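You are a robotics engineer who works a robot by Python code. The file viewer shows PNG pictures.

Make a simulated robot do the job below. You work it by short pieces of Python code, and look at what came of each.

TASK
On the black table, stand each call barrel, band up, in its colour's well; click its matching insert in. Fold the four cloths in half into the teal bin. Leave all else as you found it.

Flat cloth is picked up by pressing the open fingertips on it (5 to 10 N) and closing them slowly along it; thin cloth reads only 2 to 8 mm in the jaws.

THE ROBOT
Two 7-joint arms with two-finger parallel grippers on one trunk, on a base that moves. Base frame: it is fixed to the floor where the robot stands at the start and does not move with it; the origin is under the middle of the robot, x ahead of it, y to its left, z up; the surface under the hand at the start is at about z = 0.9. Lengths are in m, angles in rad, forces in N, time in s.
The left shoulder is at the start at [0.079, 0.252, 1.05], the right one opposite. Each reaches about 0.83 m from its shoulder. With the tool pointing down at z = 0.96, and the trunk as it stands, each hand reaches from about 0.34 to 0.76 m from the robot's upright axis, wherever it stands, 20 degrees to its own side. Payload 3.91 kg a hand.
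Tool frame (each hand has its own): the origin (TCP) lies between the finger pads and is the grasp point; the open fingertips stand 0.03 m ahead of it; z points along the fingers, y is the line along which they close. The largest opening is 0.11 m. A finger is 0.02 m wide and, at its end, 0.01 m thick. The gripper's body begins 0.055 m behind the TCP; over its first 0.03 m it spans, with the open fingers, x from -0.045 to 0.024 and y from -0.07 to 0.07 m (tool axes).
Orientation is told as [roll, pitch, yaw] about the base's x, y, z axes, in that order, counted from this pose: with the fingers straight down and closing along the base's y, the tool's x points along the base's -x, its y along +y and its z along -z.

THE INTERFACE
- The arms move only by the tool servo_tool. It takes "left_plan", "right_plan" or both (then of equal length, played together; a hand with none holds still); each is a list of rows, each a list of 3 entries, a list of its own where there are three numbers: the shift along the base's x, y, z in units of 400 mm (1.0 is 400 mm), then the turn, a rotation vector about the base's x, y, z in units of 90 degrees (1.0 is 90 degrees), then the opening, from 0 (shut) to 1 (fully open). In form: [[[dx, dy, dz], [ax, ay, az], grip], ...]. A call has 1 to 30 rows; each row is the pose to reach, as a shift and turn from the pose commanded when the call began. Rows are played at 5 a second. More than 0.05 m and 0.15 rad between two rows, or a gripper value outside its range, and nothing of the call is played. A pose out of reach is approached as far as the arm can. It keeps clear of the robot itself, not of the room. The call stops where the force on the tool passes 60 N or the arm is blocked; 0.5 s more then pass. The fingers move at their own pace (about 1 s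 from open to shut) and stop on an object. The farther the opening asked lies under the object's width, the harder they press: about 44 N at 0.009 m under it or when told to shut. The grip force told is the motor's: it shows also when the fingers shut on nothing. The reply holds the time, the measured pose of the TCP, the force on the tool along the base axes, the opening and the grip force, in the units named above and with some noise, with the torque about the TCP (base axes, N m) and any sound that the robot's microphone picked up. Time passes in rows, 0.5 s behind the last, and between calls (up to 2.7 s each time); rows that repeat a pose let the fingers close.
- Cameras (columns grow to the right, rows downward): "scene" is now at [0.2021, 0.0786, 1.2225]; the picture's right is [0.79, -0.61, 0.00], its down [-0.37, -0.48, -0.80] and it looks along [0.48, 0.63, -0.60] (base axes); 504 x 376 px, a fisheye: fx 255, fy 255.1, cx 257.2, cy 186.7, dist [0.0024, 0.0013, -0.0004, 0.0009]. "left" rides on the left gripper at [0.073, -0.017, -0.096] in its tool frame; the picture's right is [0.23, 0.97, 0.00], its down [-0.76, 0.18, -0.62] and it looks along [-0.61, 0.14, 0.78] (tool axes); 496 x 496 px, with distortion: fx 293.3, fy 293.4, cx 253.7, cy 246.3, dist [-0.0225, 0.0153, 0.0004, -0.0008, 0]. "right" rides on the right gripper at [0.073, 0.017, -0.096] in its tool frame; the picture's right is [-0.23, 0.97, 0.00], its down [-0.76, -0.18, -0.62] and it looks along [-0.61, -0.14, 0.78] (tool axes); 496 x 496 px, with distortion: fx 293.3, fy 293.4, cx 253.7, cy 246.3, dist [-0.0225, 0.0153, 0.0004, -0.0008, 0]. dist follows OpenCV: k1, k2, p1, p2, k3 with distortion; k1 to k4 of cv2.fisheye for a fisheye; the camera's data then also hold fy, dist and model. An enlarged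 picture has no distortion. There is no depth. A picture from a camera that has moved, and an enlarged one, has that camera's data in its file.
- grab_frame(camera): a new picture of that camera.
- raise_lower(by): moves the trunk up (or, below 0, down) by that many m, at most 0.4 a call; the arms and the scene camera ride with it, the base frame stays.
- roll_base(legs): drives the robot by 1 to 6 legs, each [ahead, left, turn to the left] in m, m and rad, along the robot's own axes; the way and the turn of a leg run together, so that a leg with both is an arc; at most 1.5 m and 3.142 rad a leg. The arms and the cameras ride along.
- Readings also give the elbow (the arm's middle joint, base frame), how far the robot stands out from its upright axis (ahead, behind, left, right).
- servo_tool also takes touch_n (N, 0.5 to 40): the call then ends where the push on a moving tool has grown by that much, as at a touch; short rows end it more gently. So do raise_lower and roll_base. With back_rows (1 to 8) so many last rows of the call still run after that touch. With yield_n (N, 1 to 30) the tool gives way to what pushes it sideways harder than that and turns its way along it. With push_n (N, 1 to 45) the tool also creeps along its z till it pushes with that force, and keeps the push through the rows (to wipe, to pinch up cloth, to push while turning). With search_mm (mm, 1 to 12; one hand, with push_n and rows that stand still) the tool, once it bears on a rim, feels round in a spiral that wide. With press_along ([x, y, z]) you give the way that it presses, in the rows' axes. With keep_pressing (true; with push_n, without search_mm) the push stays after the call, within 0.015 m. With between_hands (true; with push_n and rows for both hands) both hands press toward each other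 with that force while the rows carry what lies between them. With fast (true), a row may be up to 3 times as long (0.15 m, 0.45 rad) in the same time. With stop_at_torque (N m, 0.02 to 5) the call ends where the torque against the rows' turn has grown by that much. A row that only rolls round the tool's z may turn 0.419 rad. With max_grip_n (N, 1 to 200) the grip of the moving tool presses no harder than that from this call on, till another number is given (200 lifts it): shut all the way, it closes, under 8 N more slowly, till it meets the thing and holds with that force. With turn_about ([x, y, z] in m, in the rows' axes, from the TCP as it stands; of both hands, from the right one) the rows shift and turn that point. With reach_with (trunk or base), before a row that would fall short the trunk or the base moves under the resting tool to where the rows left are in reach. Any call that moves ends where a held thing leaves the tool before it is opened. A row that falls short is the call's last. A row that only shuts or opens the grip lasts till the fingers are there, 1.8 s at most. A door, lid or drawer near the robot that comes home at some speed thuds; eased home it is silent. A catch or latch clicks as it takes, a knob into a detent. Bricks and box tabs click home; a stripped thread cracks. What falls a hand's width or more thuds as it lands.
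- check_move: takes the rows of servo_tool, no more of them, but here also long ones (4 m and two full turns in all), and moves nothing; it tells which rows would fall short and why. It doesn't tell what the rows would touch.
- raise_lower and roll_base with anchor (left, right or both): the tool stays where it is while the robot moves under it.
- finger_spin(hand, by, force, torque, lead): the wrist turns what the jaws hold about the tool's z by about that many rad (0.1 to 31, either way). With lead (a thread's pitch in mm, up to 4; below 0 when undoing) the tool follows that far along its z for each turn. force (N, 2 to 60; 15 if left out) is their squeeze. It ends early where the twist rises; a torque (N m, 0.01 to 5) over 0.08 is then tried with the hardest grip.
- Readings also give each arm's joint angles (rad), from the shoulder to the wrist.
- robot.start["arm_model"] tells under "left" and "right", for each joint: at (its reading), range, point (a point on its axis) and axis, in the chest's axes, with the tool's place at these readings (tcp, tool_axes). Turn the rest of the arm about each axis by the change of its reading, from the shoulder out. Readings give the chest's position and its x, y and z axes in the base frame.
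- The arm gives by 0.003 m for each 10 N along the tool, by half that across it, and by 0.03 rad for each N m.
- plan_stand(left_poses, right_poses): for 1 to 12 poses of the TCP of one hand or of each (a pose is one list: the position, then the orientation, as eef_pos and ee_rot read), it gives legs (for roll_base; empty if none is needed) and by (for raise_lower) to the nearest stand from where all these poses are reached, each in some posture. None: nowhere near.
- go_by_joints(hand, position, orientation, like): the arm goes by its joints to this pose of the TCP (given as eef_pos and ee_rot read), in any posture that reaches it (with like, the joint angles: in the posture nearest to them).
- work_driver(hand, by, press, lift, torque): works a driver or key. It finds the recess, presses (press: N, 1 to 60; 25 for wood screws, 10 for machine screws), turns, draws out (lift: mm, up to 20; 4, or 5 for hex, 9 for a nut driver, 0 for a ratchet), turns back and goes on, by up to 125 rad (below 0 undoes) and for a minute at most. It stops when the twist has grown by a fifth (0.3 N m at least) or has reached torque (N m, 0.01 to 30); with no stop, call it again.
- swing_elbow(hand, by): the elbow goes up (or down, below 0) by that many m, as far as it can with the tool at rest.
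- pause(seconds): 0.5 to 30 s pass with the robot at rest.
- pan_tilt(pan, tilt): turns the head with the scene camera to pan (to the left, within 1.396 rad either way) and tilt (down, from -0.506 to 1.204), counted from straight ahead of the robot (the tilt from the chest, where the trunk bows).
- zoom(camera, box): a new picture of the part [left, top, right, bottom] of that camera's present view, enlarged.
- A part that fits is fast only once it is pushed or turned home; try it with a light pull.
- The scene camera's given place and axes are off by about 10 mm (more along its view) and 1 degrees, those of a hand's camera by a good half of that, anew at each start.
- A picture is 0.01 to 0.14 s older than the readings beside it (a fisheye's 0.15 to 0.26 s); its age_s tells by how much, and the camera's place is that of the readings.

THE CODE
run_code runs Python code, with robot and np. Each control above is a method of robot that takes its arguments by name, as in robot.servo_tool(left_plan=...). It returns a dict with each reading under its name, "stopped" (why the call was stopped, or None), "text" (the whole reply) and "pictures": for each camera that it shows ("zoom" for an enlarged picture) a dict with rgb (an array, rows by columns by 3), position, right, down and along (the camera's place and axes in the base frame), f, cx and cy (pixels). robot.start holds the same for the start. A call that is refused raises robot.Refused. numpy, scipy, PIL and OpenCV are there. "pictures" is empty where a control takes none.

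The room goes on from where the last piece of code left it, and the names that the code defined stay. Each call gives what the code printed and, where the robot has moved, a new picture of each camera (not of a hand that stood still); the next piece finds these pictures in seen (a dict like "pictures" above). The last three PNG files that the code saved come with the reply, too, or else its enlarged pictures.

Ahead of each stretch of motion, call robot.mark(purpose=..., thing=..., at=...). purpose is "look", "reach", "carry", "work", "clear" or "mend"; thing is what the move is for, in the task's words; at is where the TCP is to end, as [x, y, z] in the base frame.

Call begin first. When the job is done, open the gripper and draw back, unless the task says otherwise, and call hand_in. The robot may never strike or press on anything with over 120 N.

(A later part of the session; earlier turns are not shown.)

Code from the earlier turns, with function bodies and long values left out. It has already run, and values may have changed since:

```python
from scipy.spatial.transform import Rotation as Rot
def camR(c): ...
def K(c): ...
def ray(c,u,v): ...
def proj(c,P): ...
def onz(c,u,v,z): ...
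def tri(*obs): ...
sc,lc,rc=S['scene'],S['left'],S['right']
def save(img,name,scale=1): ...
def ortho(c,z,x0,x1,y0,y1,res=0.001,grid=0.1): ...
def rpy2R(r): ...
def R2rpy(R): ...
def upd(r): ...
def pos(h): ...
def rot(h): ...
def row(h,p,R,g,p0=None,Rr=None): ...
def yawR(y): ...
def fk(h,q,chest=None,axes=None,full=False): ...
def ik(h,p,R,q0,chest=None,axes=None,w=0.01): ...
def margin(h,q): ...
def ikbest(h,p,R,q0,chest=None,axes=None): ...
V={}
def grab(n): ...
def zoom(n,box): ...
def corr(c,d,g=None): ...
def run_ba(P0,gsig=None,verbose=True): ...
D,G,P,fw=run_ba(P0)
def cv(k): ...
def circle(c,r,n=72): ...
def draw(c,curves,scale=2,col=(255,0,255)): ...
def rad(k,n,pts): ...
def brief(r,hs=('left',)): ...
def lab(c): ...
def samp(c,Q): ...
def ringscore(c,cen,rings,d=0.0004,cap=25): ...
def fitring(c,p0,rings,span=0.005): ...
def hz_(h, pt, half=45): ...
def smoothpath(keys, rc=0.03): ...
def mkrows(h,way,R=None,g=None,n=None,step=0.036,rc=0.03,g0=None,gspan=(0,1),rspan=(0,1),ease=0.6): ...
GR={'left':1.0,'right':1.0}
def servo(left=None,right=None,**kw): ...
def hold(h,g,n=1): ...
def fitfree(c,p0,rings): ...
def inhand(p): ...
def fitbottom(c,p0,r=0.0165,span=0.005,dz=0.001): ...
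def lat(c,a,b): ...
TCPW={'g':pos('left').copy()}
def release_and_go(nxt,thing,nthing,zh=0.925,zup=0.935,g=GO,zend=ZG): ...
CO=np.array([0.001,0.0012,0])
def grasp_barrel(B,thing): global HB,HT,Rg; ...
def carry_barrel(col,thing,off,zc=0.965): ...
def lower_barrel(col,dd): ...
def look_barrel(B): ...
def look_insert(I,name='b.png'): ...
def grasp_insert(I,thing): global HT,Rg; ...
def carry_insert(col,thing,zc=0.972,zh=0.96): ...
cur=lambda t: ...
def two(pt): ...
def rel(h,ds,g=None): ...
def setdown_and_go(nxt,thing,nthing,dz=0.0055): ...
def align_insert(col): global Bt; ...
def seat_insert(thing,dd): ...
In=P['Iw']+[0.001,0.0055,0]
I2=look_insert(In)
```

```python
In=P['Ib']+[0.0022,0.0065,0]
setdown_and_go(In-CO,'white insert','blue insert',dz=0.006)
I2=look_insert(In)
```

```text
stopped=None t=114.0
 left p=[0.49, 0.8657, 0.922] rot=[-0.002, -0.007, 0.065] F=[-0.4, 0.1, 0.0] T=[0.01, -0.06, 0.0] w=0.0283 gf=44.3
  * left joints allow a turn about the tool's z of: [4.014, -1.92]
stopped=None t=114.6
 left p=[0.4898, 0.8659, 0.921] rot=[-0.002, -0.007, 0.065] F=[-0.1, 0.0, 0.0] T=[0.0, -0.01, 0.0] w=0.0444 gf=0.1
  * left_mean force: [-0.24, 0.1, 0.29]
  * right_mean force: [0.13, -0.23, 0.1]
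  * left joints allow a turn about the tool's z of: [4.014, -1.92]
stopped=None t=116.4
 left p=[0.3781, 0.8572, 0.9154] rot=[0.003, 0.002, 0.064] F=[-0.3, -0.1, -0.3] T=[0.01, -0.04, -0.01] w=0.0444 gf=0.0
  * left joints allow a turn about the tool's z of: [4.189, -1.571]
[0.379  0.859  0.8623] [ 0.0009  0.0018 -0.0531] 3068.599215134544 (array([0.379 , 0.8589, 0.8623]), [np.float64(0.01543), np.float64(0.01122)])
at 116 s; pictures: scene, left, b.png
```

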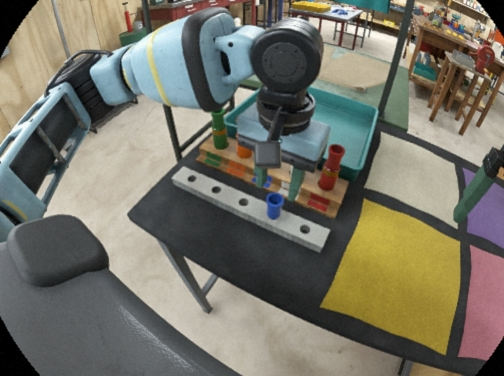

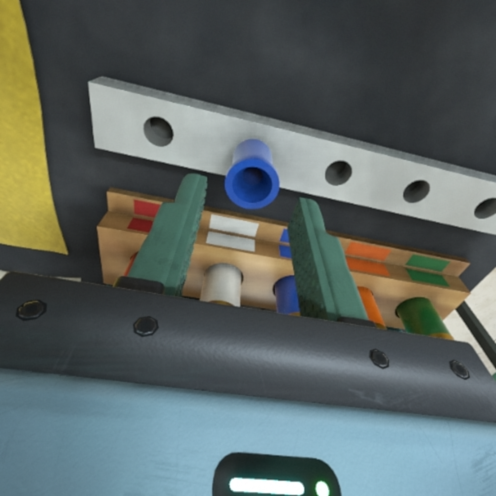

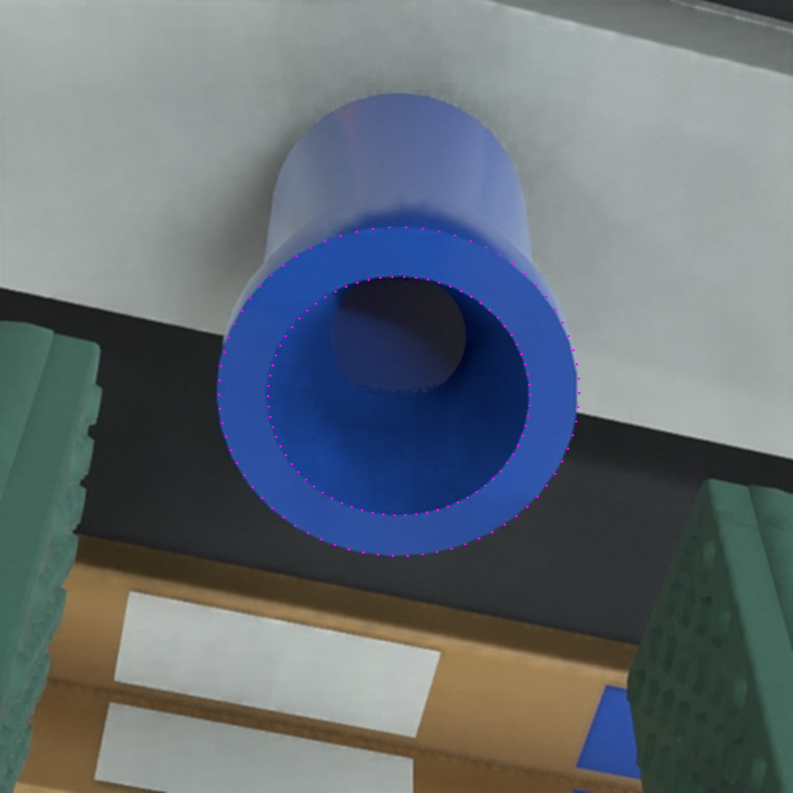

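```python
TCPW['b'][0]+=0.0012
grasp_insert(I2+[0.0012,0.0002,0],'blue insert')
carry_insert('b','blue insert')
dd=align_insert('b')
```

```text
stopped=None t=117.6
 left p=[0.3789, 0.8587, 0.866] rot=[-0.002, -0.002, 0.054] F=[-0.4, 0.1, -0.1] T=[-0.02, -0.05, 0.0] w=0.0444 gf=0.1
  * left joints allow a turn about the tool's z of: [4.189, -1.571]
before grip [ 0.0018  0.0006 -0.0037] 2967.068263709599
stopped=None t=118.1
 left p=[0.3789, 0.8588, 0.8658] rot=[-0.002, -0.002, 0.054] F=[-0.4, 0.1, -0.2] T=[-0.02, -0.05, 0.0] w=0.0283 gf=43.9
  * left_mean force: [-0.37, 0.14, -0.18]
  * right_mean force: [0.01, -0.2, 0.26]
  * left joints allow a turn about the tool's z of: [4.189, -1.571]
held [ 0.0019  0.001  -0.0035]
stopped=None t=120.6
 left p=[0.4844, 0.9294, 0.9597] rot=[0.002, 0.002, 0.054] F=[-0.3, 0.1, -0.3] T=[-0.02, -0.04, 0.01] w=0.0283 gf=43.8
  * left joints allow a turn about the tool's z of: [3.84, -2.094]
model [-0.0037 -0.0011 -0.0162] tipfit-model [-0.0014 -0.0003  0.    ] -> dd [-0.0009 -0.0005  0.    ]
scene [-0.0019 -0.0002 -0.0162] lateral [-0.4618  0.887 ] 0.0007 dd predicts -0.0001
at 121 s; pictures: scene, left, b.png, a.png
```

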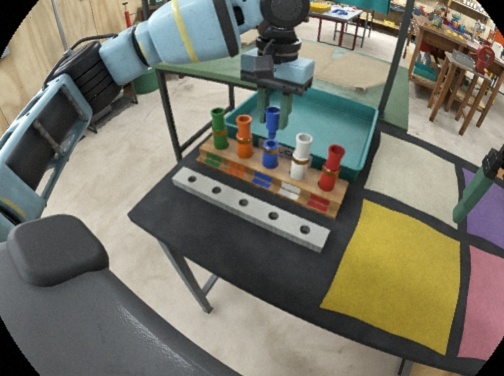

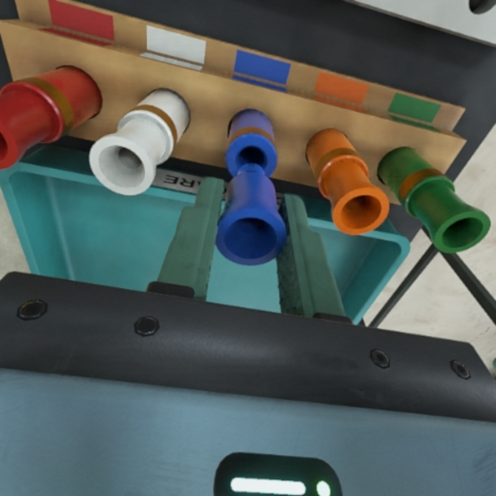

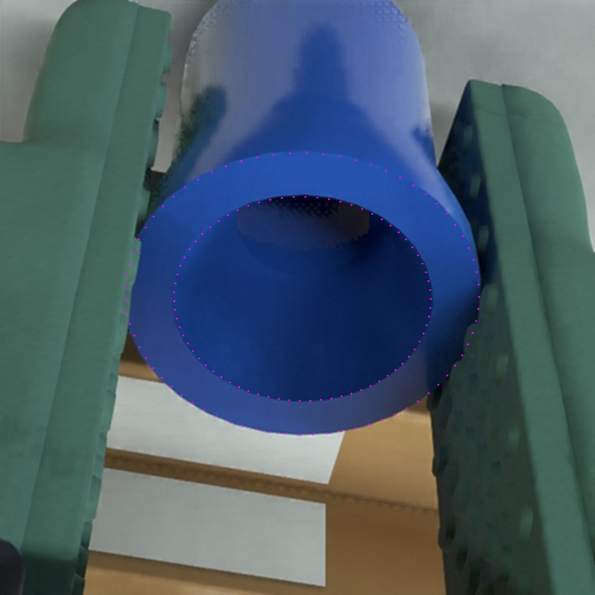

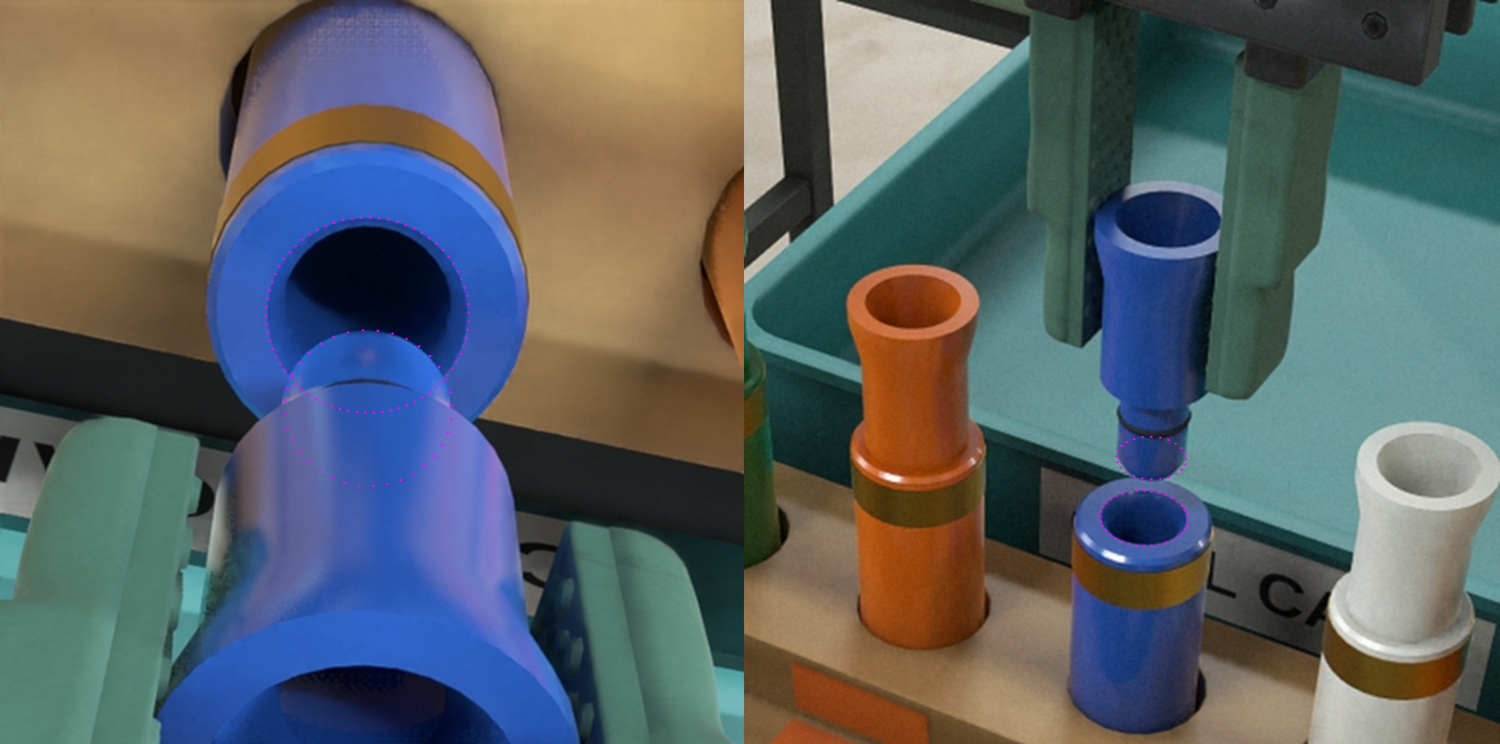

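```python
seat_insert('blue insert',np.array([-0.0011,-0.0004,0]))
```

```text
stopped=stopped in row 10 (left hand): the force on the tool changed by as much as was asked; the commanded pose now lies on the row's line, as far along as the tool got t=123.4
 left p=[0.4828, 0.9288, 0.923] rot=[-0.004, -0.004, 0.054] F=[-0.2, 0.1, 0.2] T=[0.05, -0.02, 0.0] w=0.0283 gf=44.1
  * left joints allow a turn about the tool's z of: [3.84, -2.094]
  * stopped in row 10 (left hand): the force on the tool changed by as much as was asked; the commanded pose now lies on the row's line, as far along as the tool got
stopped=None t=124.5
 left p=[0.4831, 0.9287, 0.9219] rot=[-0.003, -0.012, 0.056] F=[-1.7, 3.3, 23.8] T=[0.14, 0.09, -0.02] w=0.0283 gf=44.5
  * left_mean force: [-1.05, 2.4, 16.14]
  * right_mean force: [-0.12, -0.12, 0.08]
  * left joints allow a turn about the tool's z of: [3.84, -2.094]
  * heard: snap
stopped=None t=125.4
 left p=[0.4826, 0.9283, 0.9268] rot=[-0.005, -0.005, 0.054] F=[-0.2, -0.3, -1.3] T=[0.03, -0.05, 0.0] w=0.0283 gf=44.2
  * left joints allow a turn about the tool's z of: [3.84, -2.094]
at 125 s; pictures: scene, left, a.png
```

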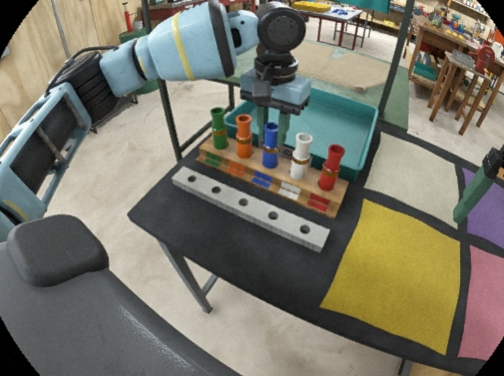

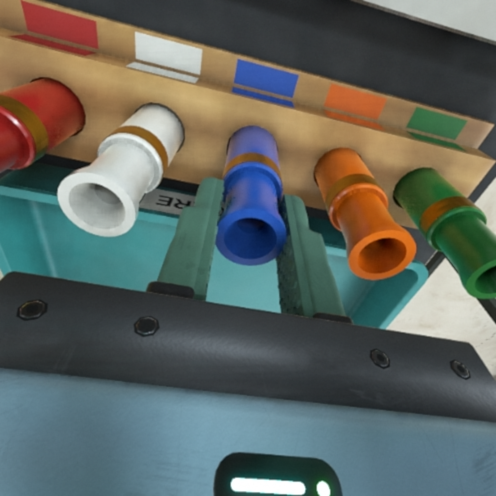

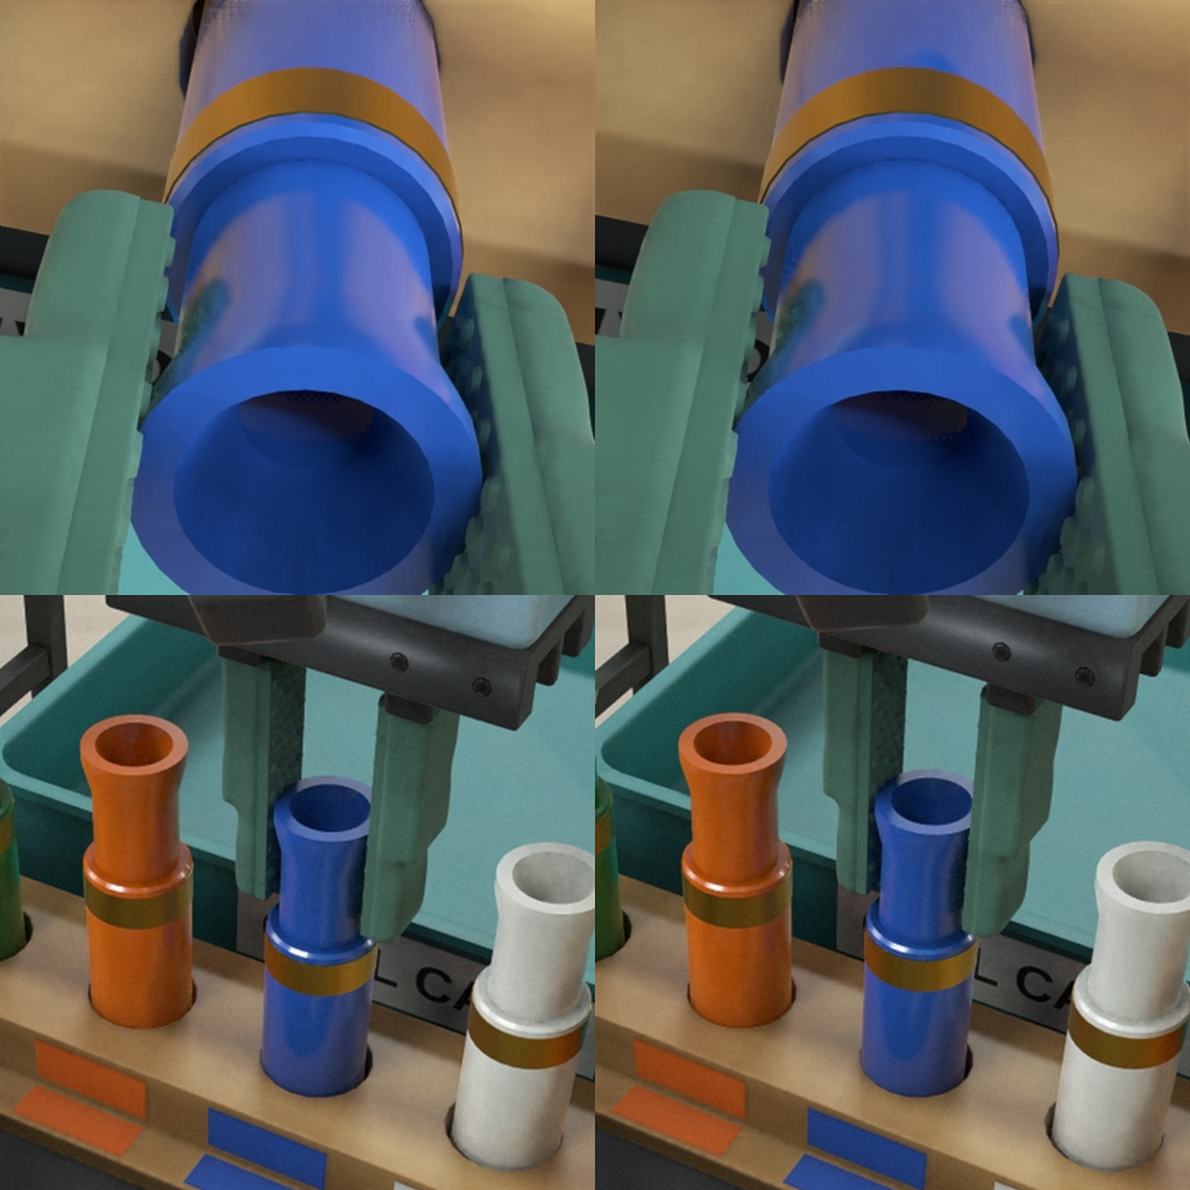

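```python
setdown_and_go(None,'blue insert',None,dz=0.0058)
ZT=0.797
s=corr(grab('scene'),D['scene']); rc_=corr(grab('right'),D['right'])
save(ortho(s,ZT,0.2,1.0,0.1,1.2),'a.png'); save(ortho(rc_,ZT,0.2,1.0,0.1,1.2),'b.png')
zb=corr(zoom('scene',[215,50,395,230]),D['scene']); save(zb['rgb'],'c.png',2)
```

```text
stopped=None t=126.0
 left p=[0.4827, 0.9285, 0.9218] rot=[-0.004, -0.003, 0.054] F=[-0.5, -0.1, 0.1] T=[0.01, -0.05, -0.01] w=0.0283 gf=44.4
  * left joints allow a turn about the tool's z of: [3.84, -2.094]
stopped=None t=126.6
 left p=[0.4827, 0.9284, 0.9208] rot=[-0.004, -0.003, 0.054] F=[-0.2, -0.1, -0.2] T=[0.01, -0.02, 0.0] w=0.0444 gf=0.2
  * left_mean force: [-0.31, -0.07, -0.02]
  * right_mean force: [-0.13, 0.02, -0.02]
  * left joints allow a turn about the tool's z of: [3.84, -2.094]
at 127 s; pictures: scene, left, a.png, b.png, c.png
```

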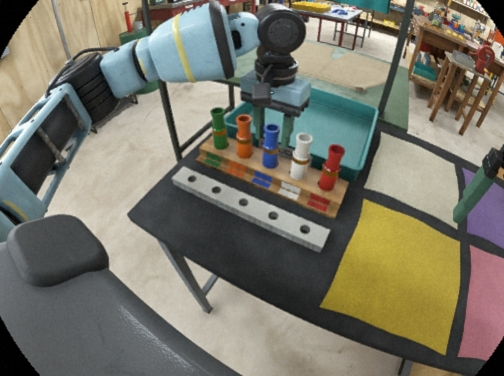

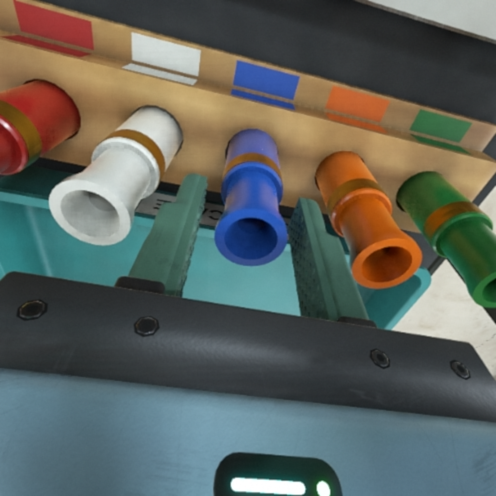

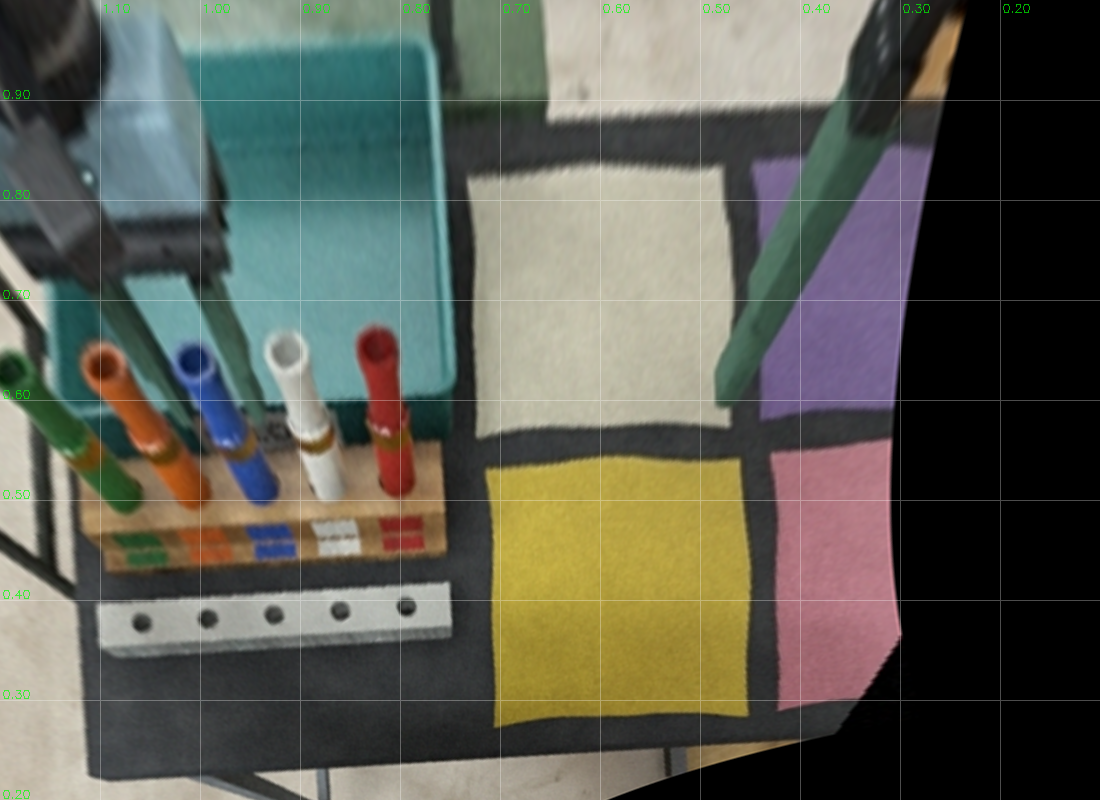

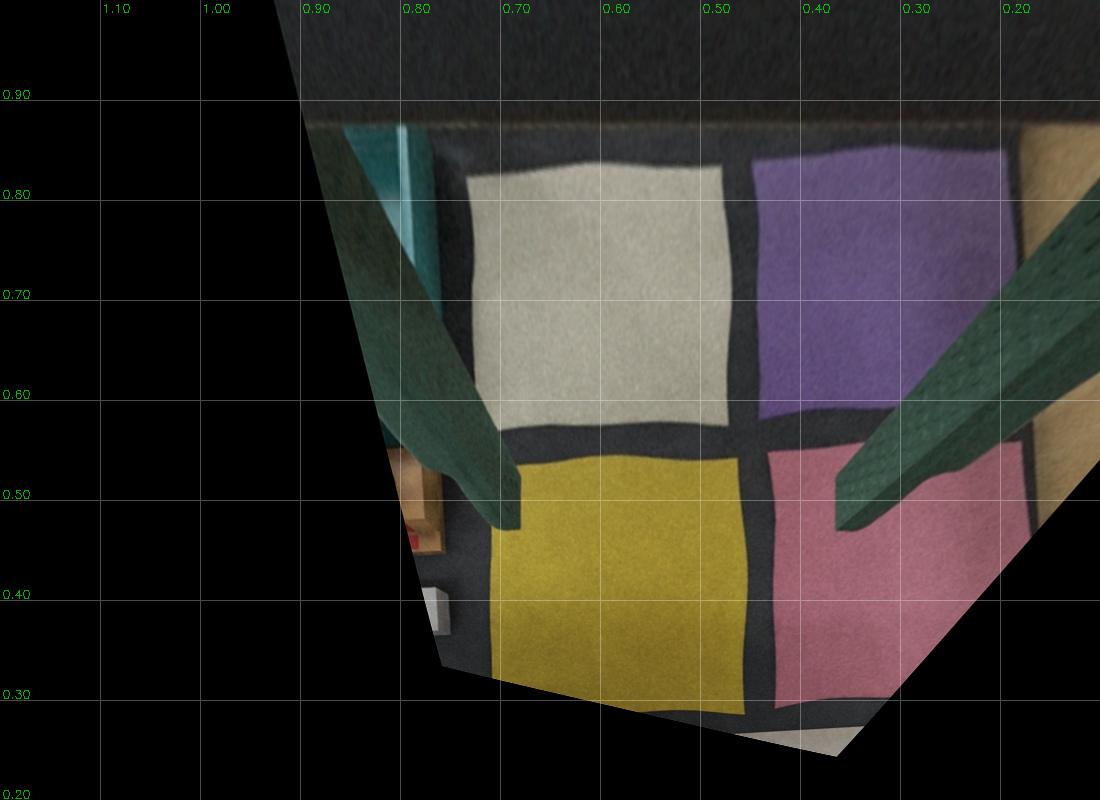

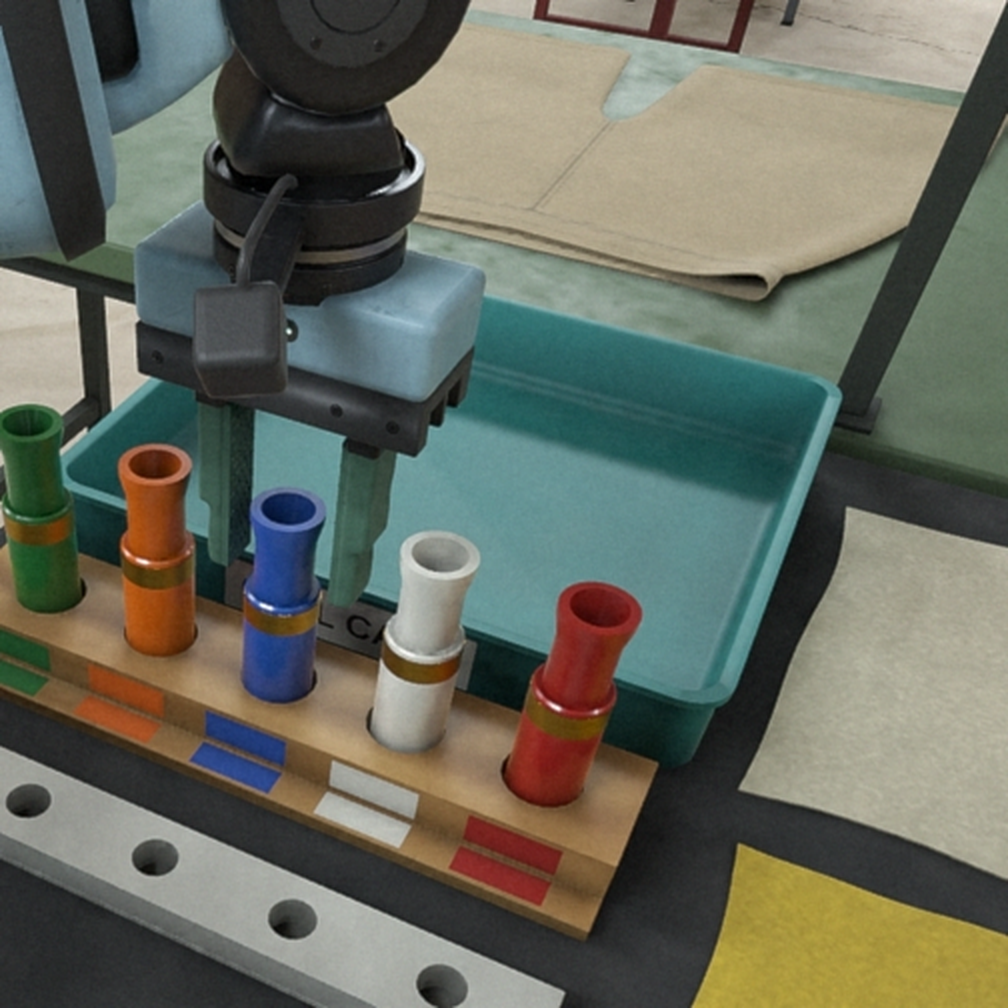

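```python
robot.mark(purpose='look',thing='cloths',at=[float(x) for x in pos('left')])
r=upd(robot.pan_tilt(pan=0.0,tilt=1.0))
s=corr(grab('scene'),D['scene']); V['s5']=s
print(s['position'])
save(s['rgb'],'a.png',2.5)
save(np.vstack([ortho(s,0.0,-0.2,0.6,0.0,1.3,res=0.0015),ortho(s,0.25,-0.2,0.6,0.0,1.3,res=0.0015)]),'b.png')
```

```text
[0.1372 0.6899 1.1824]
at 128 s; pictures: scene, a.png, b.png
```

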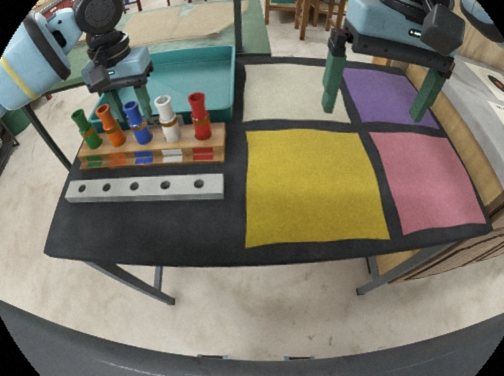

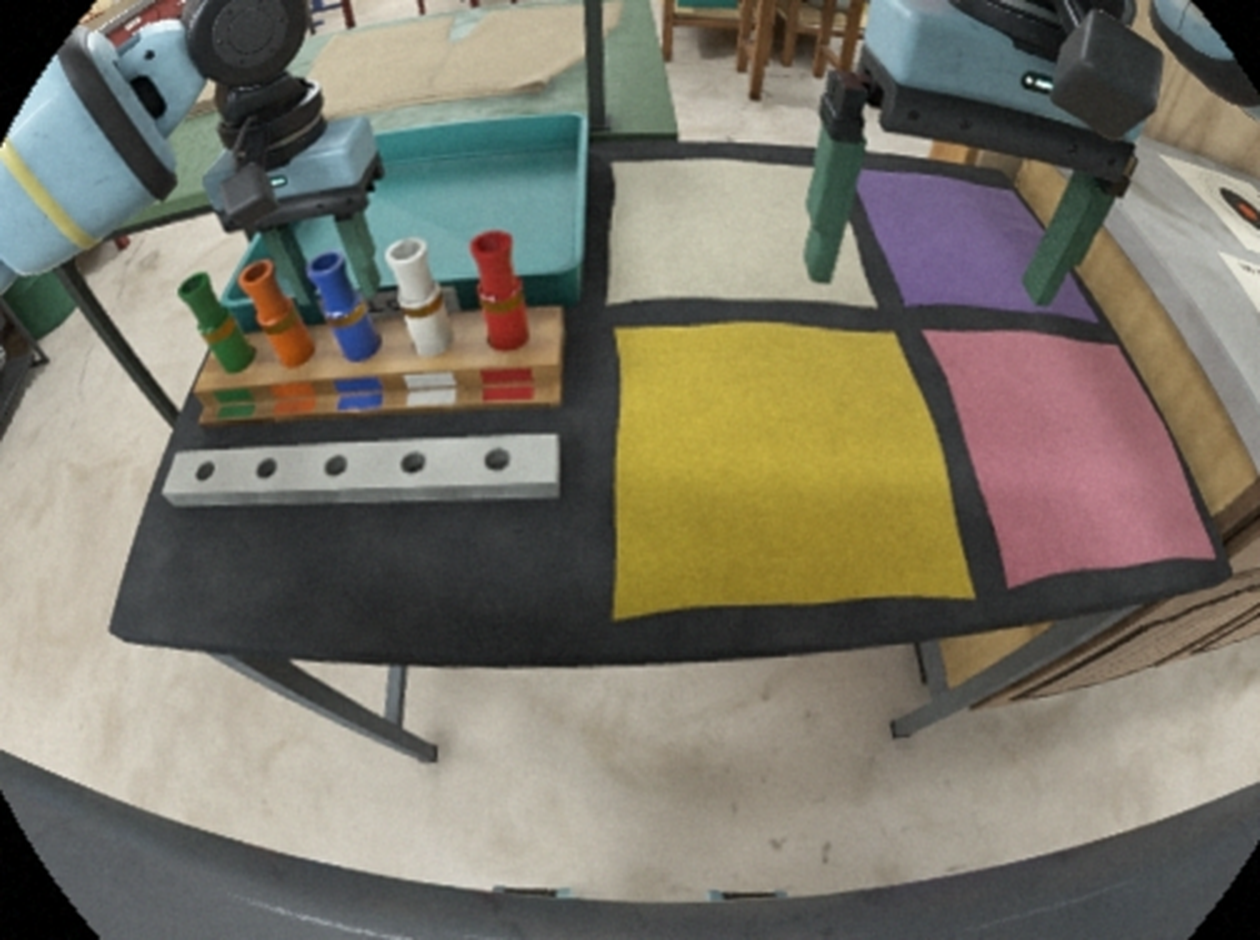

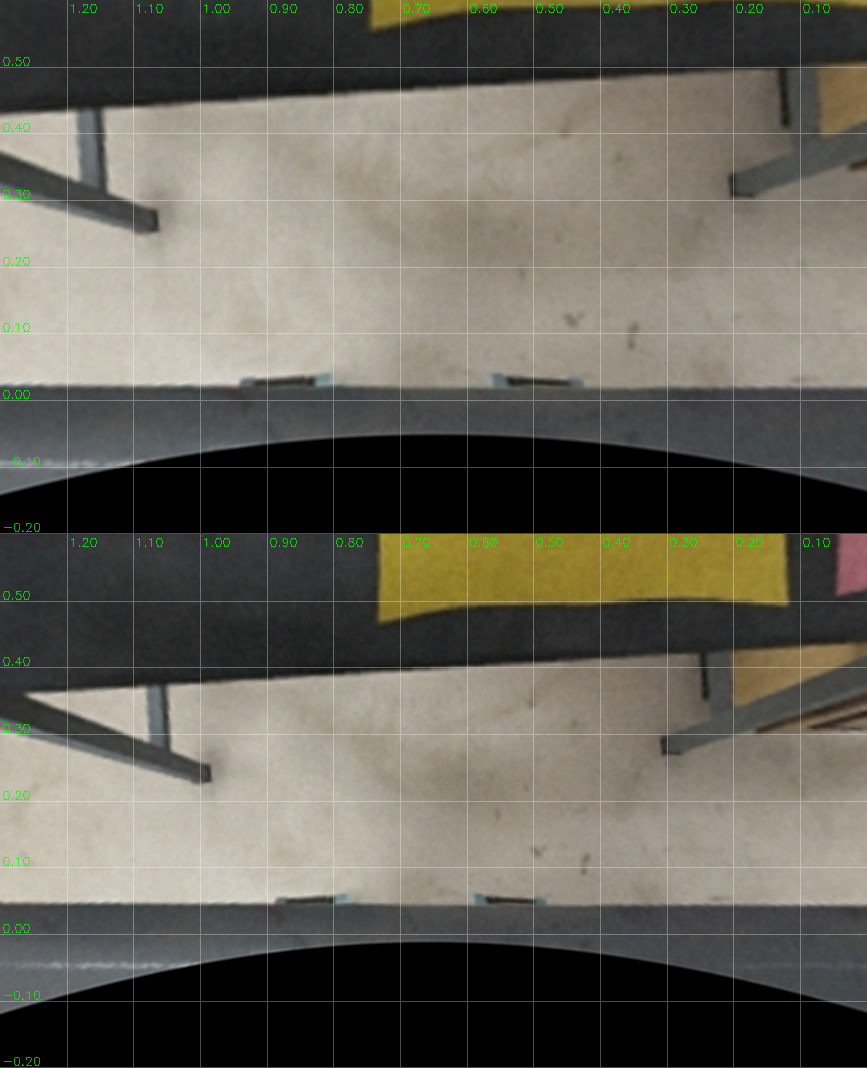

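```python
z=corr(zoom('scene',[185,300,335,376]),D['scene']); save(z['rgb'],'a.png',2)
Y=-np.pi/2+0.04
def ps(L,R_):
    r=robot.plan_stand(left_poses=[list(map(float,p)) for p in L],right_poses=[list(map(float,p)) for p in R_]); return r['text'].replace('\n','; ')
print('white pinch',ps([[0.696,0.69,0.826,0,0,Y],[0.696,0.69,1.0,0,0,Y]],[[0.703,0.51,0.826,0,0,Y],[0.703,0.51,1.0,0,0,Y]]))
print('yellow pinch',ps([[0.405,0.673,0.826,0,0,Y],[0.405,0.673,1.0,0,0,Y]],[[0.412,0.493,0.826,0,0,Y],[0.412,0.493,1.0,0,0,Y]]))
print('bin mid',ps([[0.70,1.02,0.84,0,0,Y],[0.60,1.02,1.03,0,0,Y]],[[0.707,0.84,0.84,0,0,Y],[0.607,0.84,1.03,0,0,Y]]))
print('bin far',ps([[0.82,1.02,0.84,0,0,Y],[0.70,1.02,1.03,0,0,Y]],[[0.827,0.84,0.84,0,0,Y],[0.707,0.84,1.03,0,0,Y]]))
print('purple',ps([[0.712,0.407,0.826,0,0,Y]],[[0.719,0.227,0.826,0,0,Y]]))
# probe the trunk's front at table height (nothing moves)
for zz in (0.8,0.9):
  for xr in (0.3,0.25,0.2,0.15,0.1):
    Rr_=rpy2R([0,0,0]); Rr_=Rot.from_rotvec([0,0,0.5]).as_matrix()@Rot.from_rotvec([1.2,0,0]).as_matrix()@Rr_
    c=robot.check_move(right_plan=[row('right',[-0.091+0.35,0.6,zz+0.05],Rr_,0),row('right',[-0.091+xr,0.66,zz],Rr_,0)])
    print(zz,xr,c['text'][:170])
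```

```text
white pinch legs: [[0.3, 0.0, 0.0]]; by: 0.1
yellow pinch legs: []; by: 0.0
bin mid legs: [[0.3, 0.075, 0.0]]; by: 0.1
bin far legs: [[0.6, 0.6, 0.0], [0.0, 0.0, -0.524]]; by: 0.1
purple legs: [[0.225, -0.225, 0.0]]; by: 0.0
0.8 0.3 every row is in reach
0.8 0.25 every row is in reach
0.8 0.2 every row is in reach
0.8 0.15 right hand would fall short: row 2 (row 2: joint 4 at its end (1 is at the shoulder); short by 0.022 m and 0.0 rad; the last pose is in reach with the trunk moved by 0.05
0.8 0.1 right hand would fall short: row 2 (row 2: joint 4 at its end (1 is at the shoulder); short by 0.089 m and 0.0 rad; the last pose is in reach with the trunk moved by 0.05
0.9 0.3 every row is in reach
0.9 0.25 every row is in reach
0.9 0.2 right hand would fall short: row 2 (row 2: joint 4 at its end (1 is at the shoulder); short by 0.04 m and 0.0 rad; the last pose is in reach with the trunk moved by 0.05 
0.9 0.15 right hand would fall short: row 2 (row 2: joint 4 at its end (1 is at the shoulder); short by 0.098 m and 0.0 rad; the last pose is in reach with the trunk moved by 0.1 
0.9 0.1 right hand would fall short: row 2 (row 2: joint 4 at its end (1 is at the shoulder); short by 0.151 m and 0.0 rad; no clear posture reaches the last pose from here; it d
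at 128 s; pictures: scene, a.png
```

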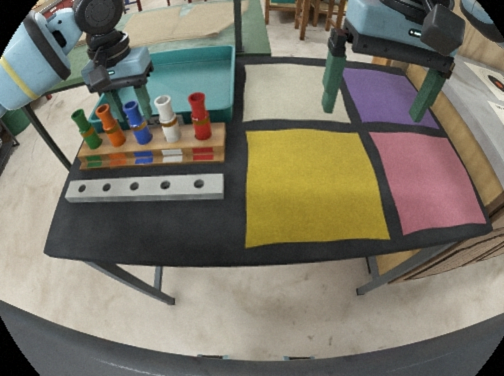

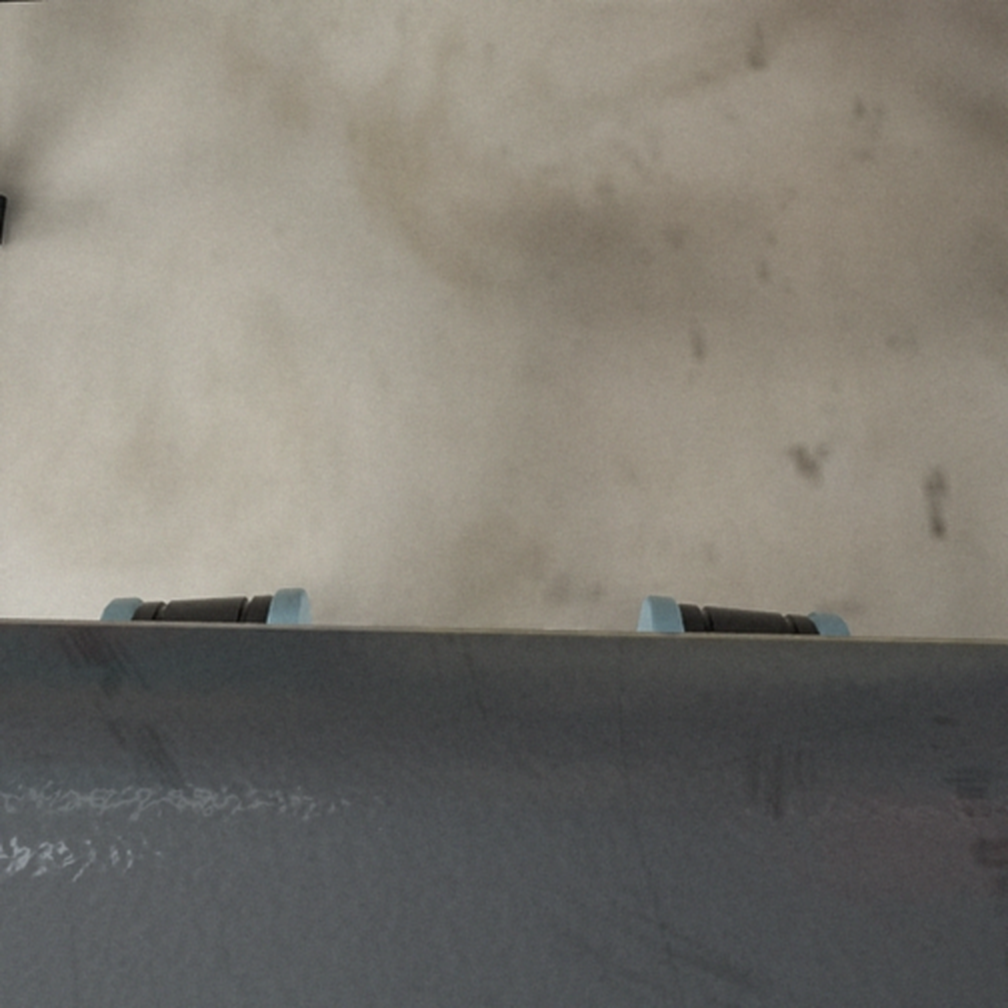

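```python
def Rdir(zdir,xhint):
    z=np.array(zdir,float); z/=np.linalg.norm(z); x=np.array(xhint,float); x-=z*(x@z); x/=np.linalg.norm(x); return np.c_[x,np.cross(z,x),z]
for zz in (0.74,0.8,0.86):
  Rr_=Rdir([-0.8,0.45,-0.4],[-0.3,0,1])
  rows=[row('right',[-0.091+xr,0.68,zz],Rr_,0) for xr in (0.30,0.2,0.17,0.14,0.11,0.08,0.05,0.02,-0.02,-0.06)]
  c=robot.check_move(right_plan=rows); print(zz,c['text'][:260])
  Rr_=Rdir([-0.6,0.2,-0.75],[-0.3,0.9,0])
  rows=[row('right',[-0.091+xr,0.68,zz],Rr_,0) for xr in (0.30,0.2,0.17,0.14,0.11,0.08,0.05,0.02,-0.02,-0.06)]
  c=robot.check_move(right_plan=rows); print(zz,c['text'][:260])
```

```text
0.74 right hand would fall short: row 8, 9, 10 (row 8: the arm would meet the robot's body; short by 0.025 m and 0.0 rad; no clear posture reaches the last pose from here; it does with the base -0.1 m ahead and 0.0 to the left and the trunk moved by 0.15; with reac
0.74 right hand would fall short: row 7, 8, 9, 10 (row 7: the arm would meet the robot's body; short by 0.03 m and 0.0 rad; no clear posture reaches the last pose from here; it does with the base -0.1 m ahead and 0.0 to the left and the trunk moved by 0.15; with re
0.8 right hand would fall short: row 6, 7, 8, 9, 10 (row 6: the arm would meet the robot's body; short by 0.004 m and 0.0 rad; no clear posture reaches the last pose from here; it does with the base -0.071 m ahead and 0.071 to the left and the trunk moved by 0.15;
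0.8 right hand would fall short: row 5, 6, 7, 8, 9, 10 (row 5: the arm would meet the robot's body; short by 0.009 m and 0.0 rad; no clear posture reaches the last pose from here; it does with the base 0.1 m ahead and 0.0 to the left and the trunk moved by -0.3; w
0.86 right hand would fall short: row 5, 6, 7, 8, 9, 10 (row 5: the arm would meet the robot's body; short by 0.012 m and 0.0 rad; no clear posture reaches the last pose from here; it does with the base 0.1 m ahead and 0.0 to the left and the trunk moved by -0.3; w
0.86 right hand would fall short: row 4, 5, 6, 7, 8, 9, 10 (row 4: the arm would meet the robot's body; short by 0.017 m and 0.0 rad; no clear posture reaches the last pose from here; it does with the base 0.1 m ahead and 0.0 to the left and the trunk moved by -0.3
at 128 s; pictures: scene
```

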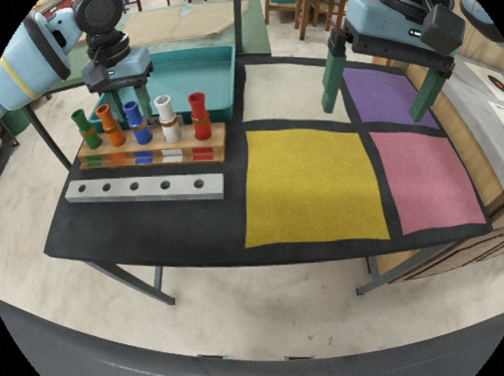

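```python
def Rc(yaw,tilt=0.0):
    # fingers close across the fold line; tilt>0 points the fingers away from the robot
    return Rot.from_rotvec([0,0,yaw]).as_matrix()@Rot.from_rotvec([0,-tilt,0]).as_matrix()@yawR(-np.pi/2)
def ends(C,yaw,half=0.095):
    u=np.array([-np.sin(yaw),np.cos(yaw)]); C=np.array(C[:2]); return C+half*u,C-half*u
CY=np.array([0.411,0.583]); yy=0.0435
pl,pr=ends(CY,yy); print(pl,pr)
GP=0.052/0.11
p=pos('left')
L=mkrows('left',[[p[0],p[1],0.985],[pl[0],pl[1]+0.02,0.985],[pl[0],pl[1],0.93]],Rc(yy),g=GP,n=20,rc=[0.02,0.05],rspan=(0.13,1),gspan=(0.3,0.8),ease=0.3)
Rr=mkrows('right',[[pr[0],pr[1],1.0],[pr[0],pr[1],0.93]],Rc(yy),g=GP,n=20,rc=0.05,gspan=(0.2,0.7),ease=0.3)
print(np.abs(np.diff([q[1] for q in L],axis=0)).max()*np.pi/2)
ext=lambda h,pp:[row(h,[pp[0],pp[1],z],Rc(yy),GP) for z in (0.825,1.0)]
print(robot.check_move(left_plan=L+ext('left',pl),right_plan=Rr+ext('right',pr))['text'])
sc0=corr(sc,D['scene'])
for (u,v) in [(378,53),(433,65),(306,18),(272,48)]:
    o,d=ray(sc0,u,v); print([ (o+d*(x-o[0])/d[0]).round(2) for x in (0.7,0.9,1.1)])
```

```text
[0.4069 0.6779] [0.4151 0.4881]
0.10437401210816945
every row is in reach
[array([0.7 , 0.35, 1.18]), array([0.9 , 0.45, 1.17]), array([1.1 , 0.55, 1.16])]
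[array([0.7 , 0.23, 1.19]), array([0.9 , 0.28, 1.18]), array([1.1 , 0.34, 1.17])]
[array([0.7 , 0.55, 1.24]), array([0.9 , 0.74, 1.25]), array([1.1 , 0.93, 1.26])]
[array([0.7 , 0.68, 1.15]), array([0.9 , 0.92, 1.12]), array([1.1 , 1.16, 1.09])]
at 128 s; pictures: scene
```

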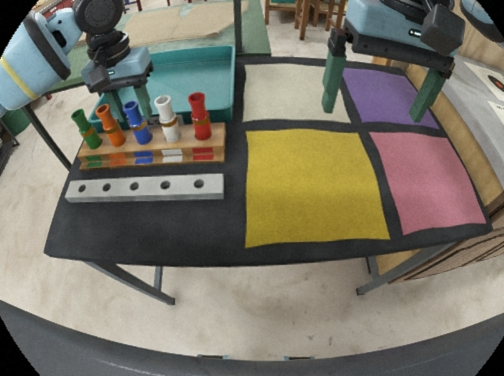

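```python
robot.mark(purpose='reach',thing='yellow cloth',at=[float(pl[0]),float(pl[1]),0.827])
r=servo(L,Rr); brief(r,('left','right')); print(r['left_joint angles'],r['right_joint angles'])
def edges(c,C,yaw,lats,z=ZT,half=0.128,span=0.02):
    n=np.array([np.cos(yaw),np.sin(yaw),0]);u=np.array([-np.sin(yaw),np.cos(yaw),0]);C=np.r_[C[:2],z];out=[]
    for l in lats:
        e=[]
        for sg in (-1,1):
            t=np.arange(half-span,half+span,0.00025); A,ok=samp(c,C+l*u+sg*t[:,None]*n)
            g=np.linalg.norm(A[12:]-A[:-12],axis=1); i=g.argmax()
            e.append(round(float(sg*t[i+6]),4) if ok.all() and g[i]>12 else np.nan)
        out.append((l,e[0],e[1],round((e[0]+e[1])/2,4)))
    return out
def handviews(C,yaw,z=ZT):
    cl=corr(grab('left'),D['left']); cr=corr(grab('right'),D['right'])
    print('left ',edges(cl,C,yaw,(0.115,0.06,0,-0.06),z)); print('right',edges(cr,C,yaw,(-0.06,-0.095,-0.115),z))
    save(np.hstack([ortho(c,z,C[0]-0.18,C[0]+0.18,C[1]-0.18,C[1]+0.18,res=0.0005,grid=0.05) for c in (cl,cr)]),'a.png')
    return cl,cr
cl,cr=handviews(CY,yy)
print('scene',edges(V['s5'],CY,yy,(0.115,0.06,0,-0.06,-0.115)))
```

```text
stopped=None t=132.4
 left p=[0.4073, 0.6775, 0.93] rot=[-0.002, 0.004, -1.527] F=[0.0, 0.1, -0.5] T=[-0.02, 0.01, -0.01] w=0.0504 gf=0.0
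 right p=[0.4147, 0.4881, 0.9301] rot=[0.002, -0.002, -1.526] F=[0.1, 0.0, 0.2] T=[0.01, 0.02, 0.01] w=0.0518 gf=0.0
  * left joints allow a turn about the tool's z of: [2.793, -3.142]
  * right joints allow a turn about the tool's z of: [3.491, -2.443]
[2.215, 0.19, -1.452, 1.562, 1.641, -1.705, -0.147] [2.372, 0.745, -1.655, 1.847, -1.395, 1.593, -0.52]
left  [(0.115, -0.1273, 0.1285, 0.0006), (0.06, -0.1218, 0.1313, 0.0047), (0, -0.123, 0.1358, 0.0064), (-0.06, -0.1458, nan, nan)]
right [(-0.06, -0.1253, 0.1268, 0.0008), (-0.095, -0.129, 0.1245, -0.0023), (-0.115, -0.1318, 0.125, -0.0034)]
scene [(0.115, -0.1303, 0.1268, -0.0018), (0.06, -0.1248, 0.1283, 0.0018), (0, -0.1268, 0.133, 0.0031), (-0.06, -0.1258, 0.1253, -0.0003), (-0.115, -0.1318, 0.1245, -0.0037)]
at 132 s; pictures: scene, right, left, a.png
```

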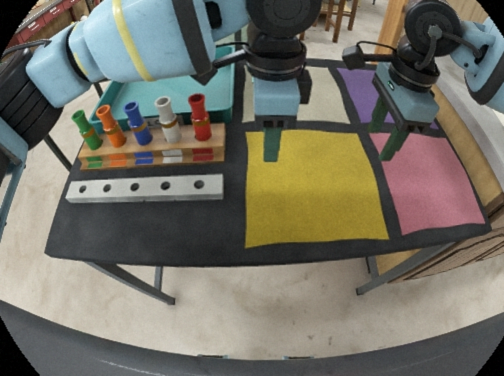

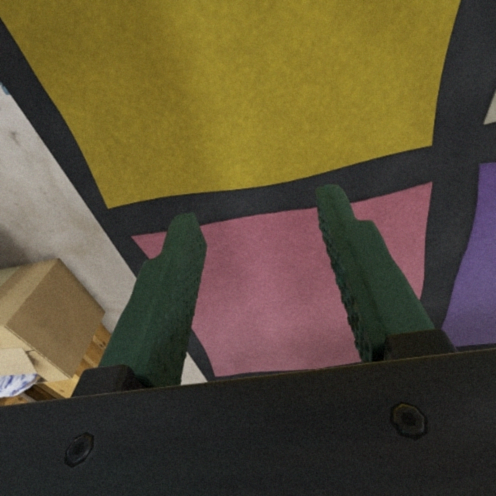

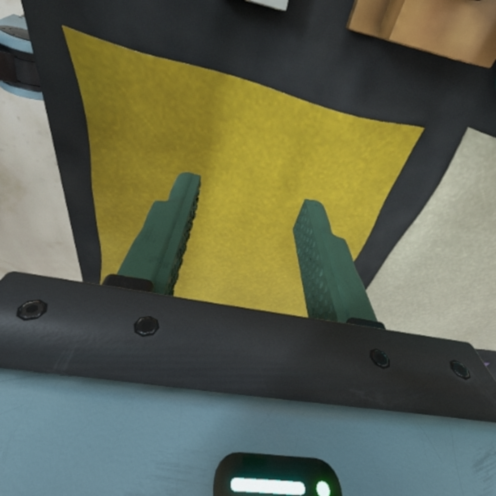

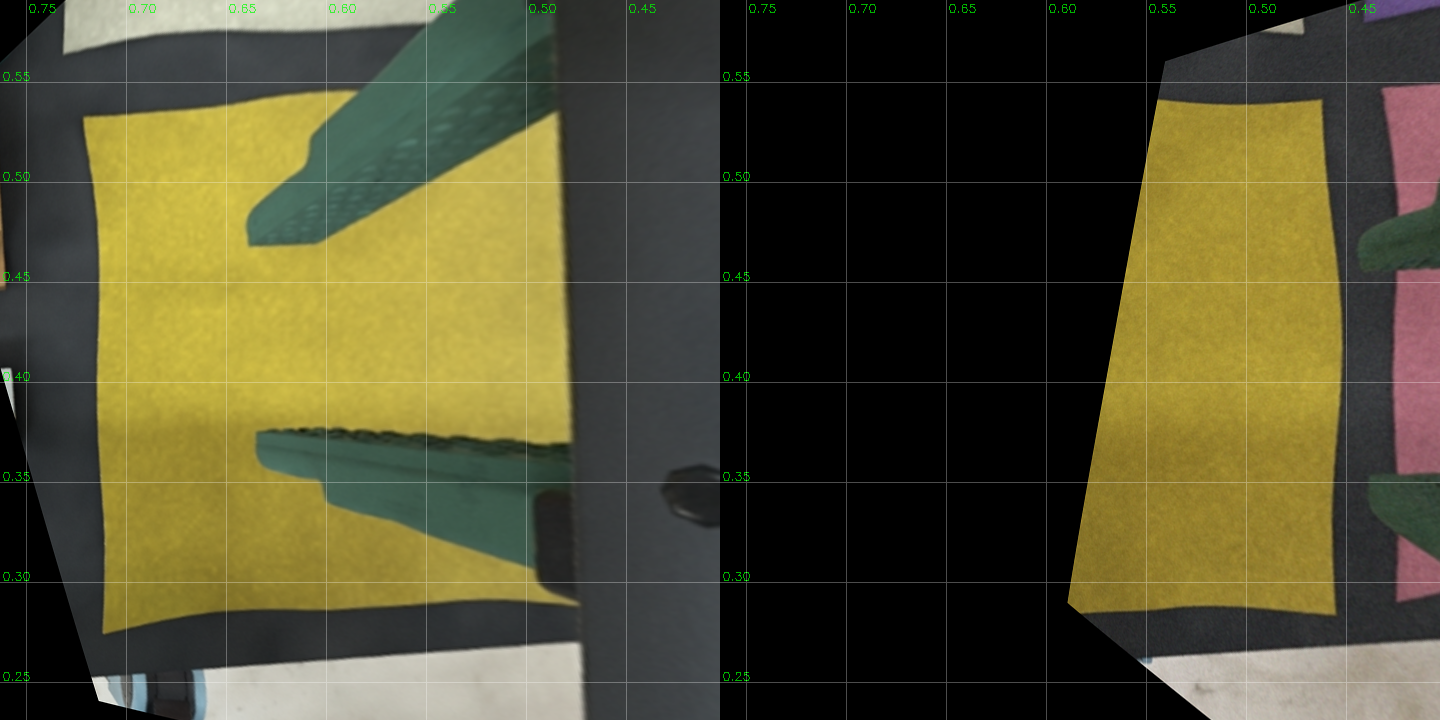

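```python
def touch_cloth(pl,pr,yaw,z=0.836):
    L=mkrows('left',[[pl[0],pl[1],z+0.04],[pl[0],pl[1],z]],Rc(yaw),n=5,rc=0.02); Rr=mkrows('right',[[pr[0],pr[1],z+0.04],[pr[0],pr[1],z]],Rc(yaw),n=5,rc=0.02)
    r=servo(L,Rr); brief(r,('left','right'))
    r=servo(hold('left',GR['left'],5),hold('right',GR['right'],5),push_n=7); brief(r,('left','right'))
pl=np.array([0.4075,0.681]); pr=np.array([0.413,0.486])
touch_cloth(pl,pr,yy)
```

```text
stopped=None t=133.9
 left p=[0.408, 0.6815, 0.8362] rot=[-0.004, -0.004, -1.523] F=[-0.1, 0.1, -0.6] T=[-0.02, -0.01, 0.0] w=0.0504 gf=0.1
 right p=[0.4134, 0.4859, 0.8363] rot=[0.001, -0.004, -1.524] F=[0.1, -0.1, 0.1] T=[0.02, 0.02, 0.01] w=0.0518 gf=0.1
  * left joints allow a turn about the tool's z of: [2.793, -3.142]
  * right joints allow a turn about the tool's z of: [3.491, -2.443]
stopped=None t=135.0
 left p=[0.4076, 0.6814, 0.8338] rot=[0.0, -0.003, -1.524] F=[0.1, 0.8, 7.5] T=[0.07, -0.07, 0.0] w=0.0504 gf=0.2
 right p=[0.413, 0.4861, 0.8332] rot=[0.006, -0.003, -1.524] F=[-0.1, -1.3, 7.0] T=[-0.01, -0.04, 0.01] w=0.0518 gf=0.0
  * left_mean force: [-0.02, 0.56, 5.21]
  * right_mean force: [0.05, -0.9, 5.06]
  * left joints allow a turn about the tool's z of: [2.793, -3.142]
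  * right joints allow a turn about the tool's z of: [3.491, -2.443]
at 135 s; pictures: scene, right, left
```

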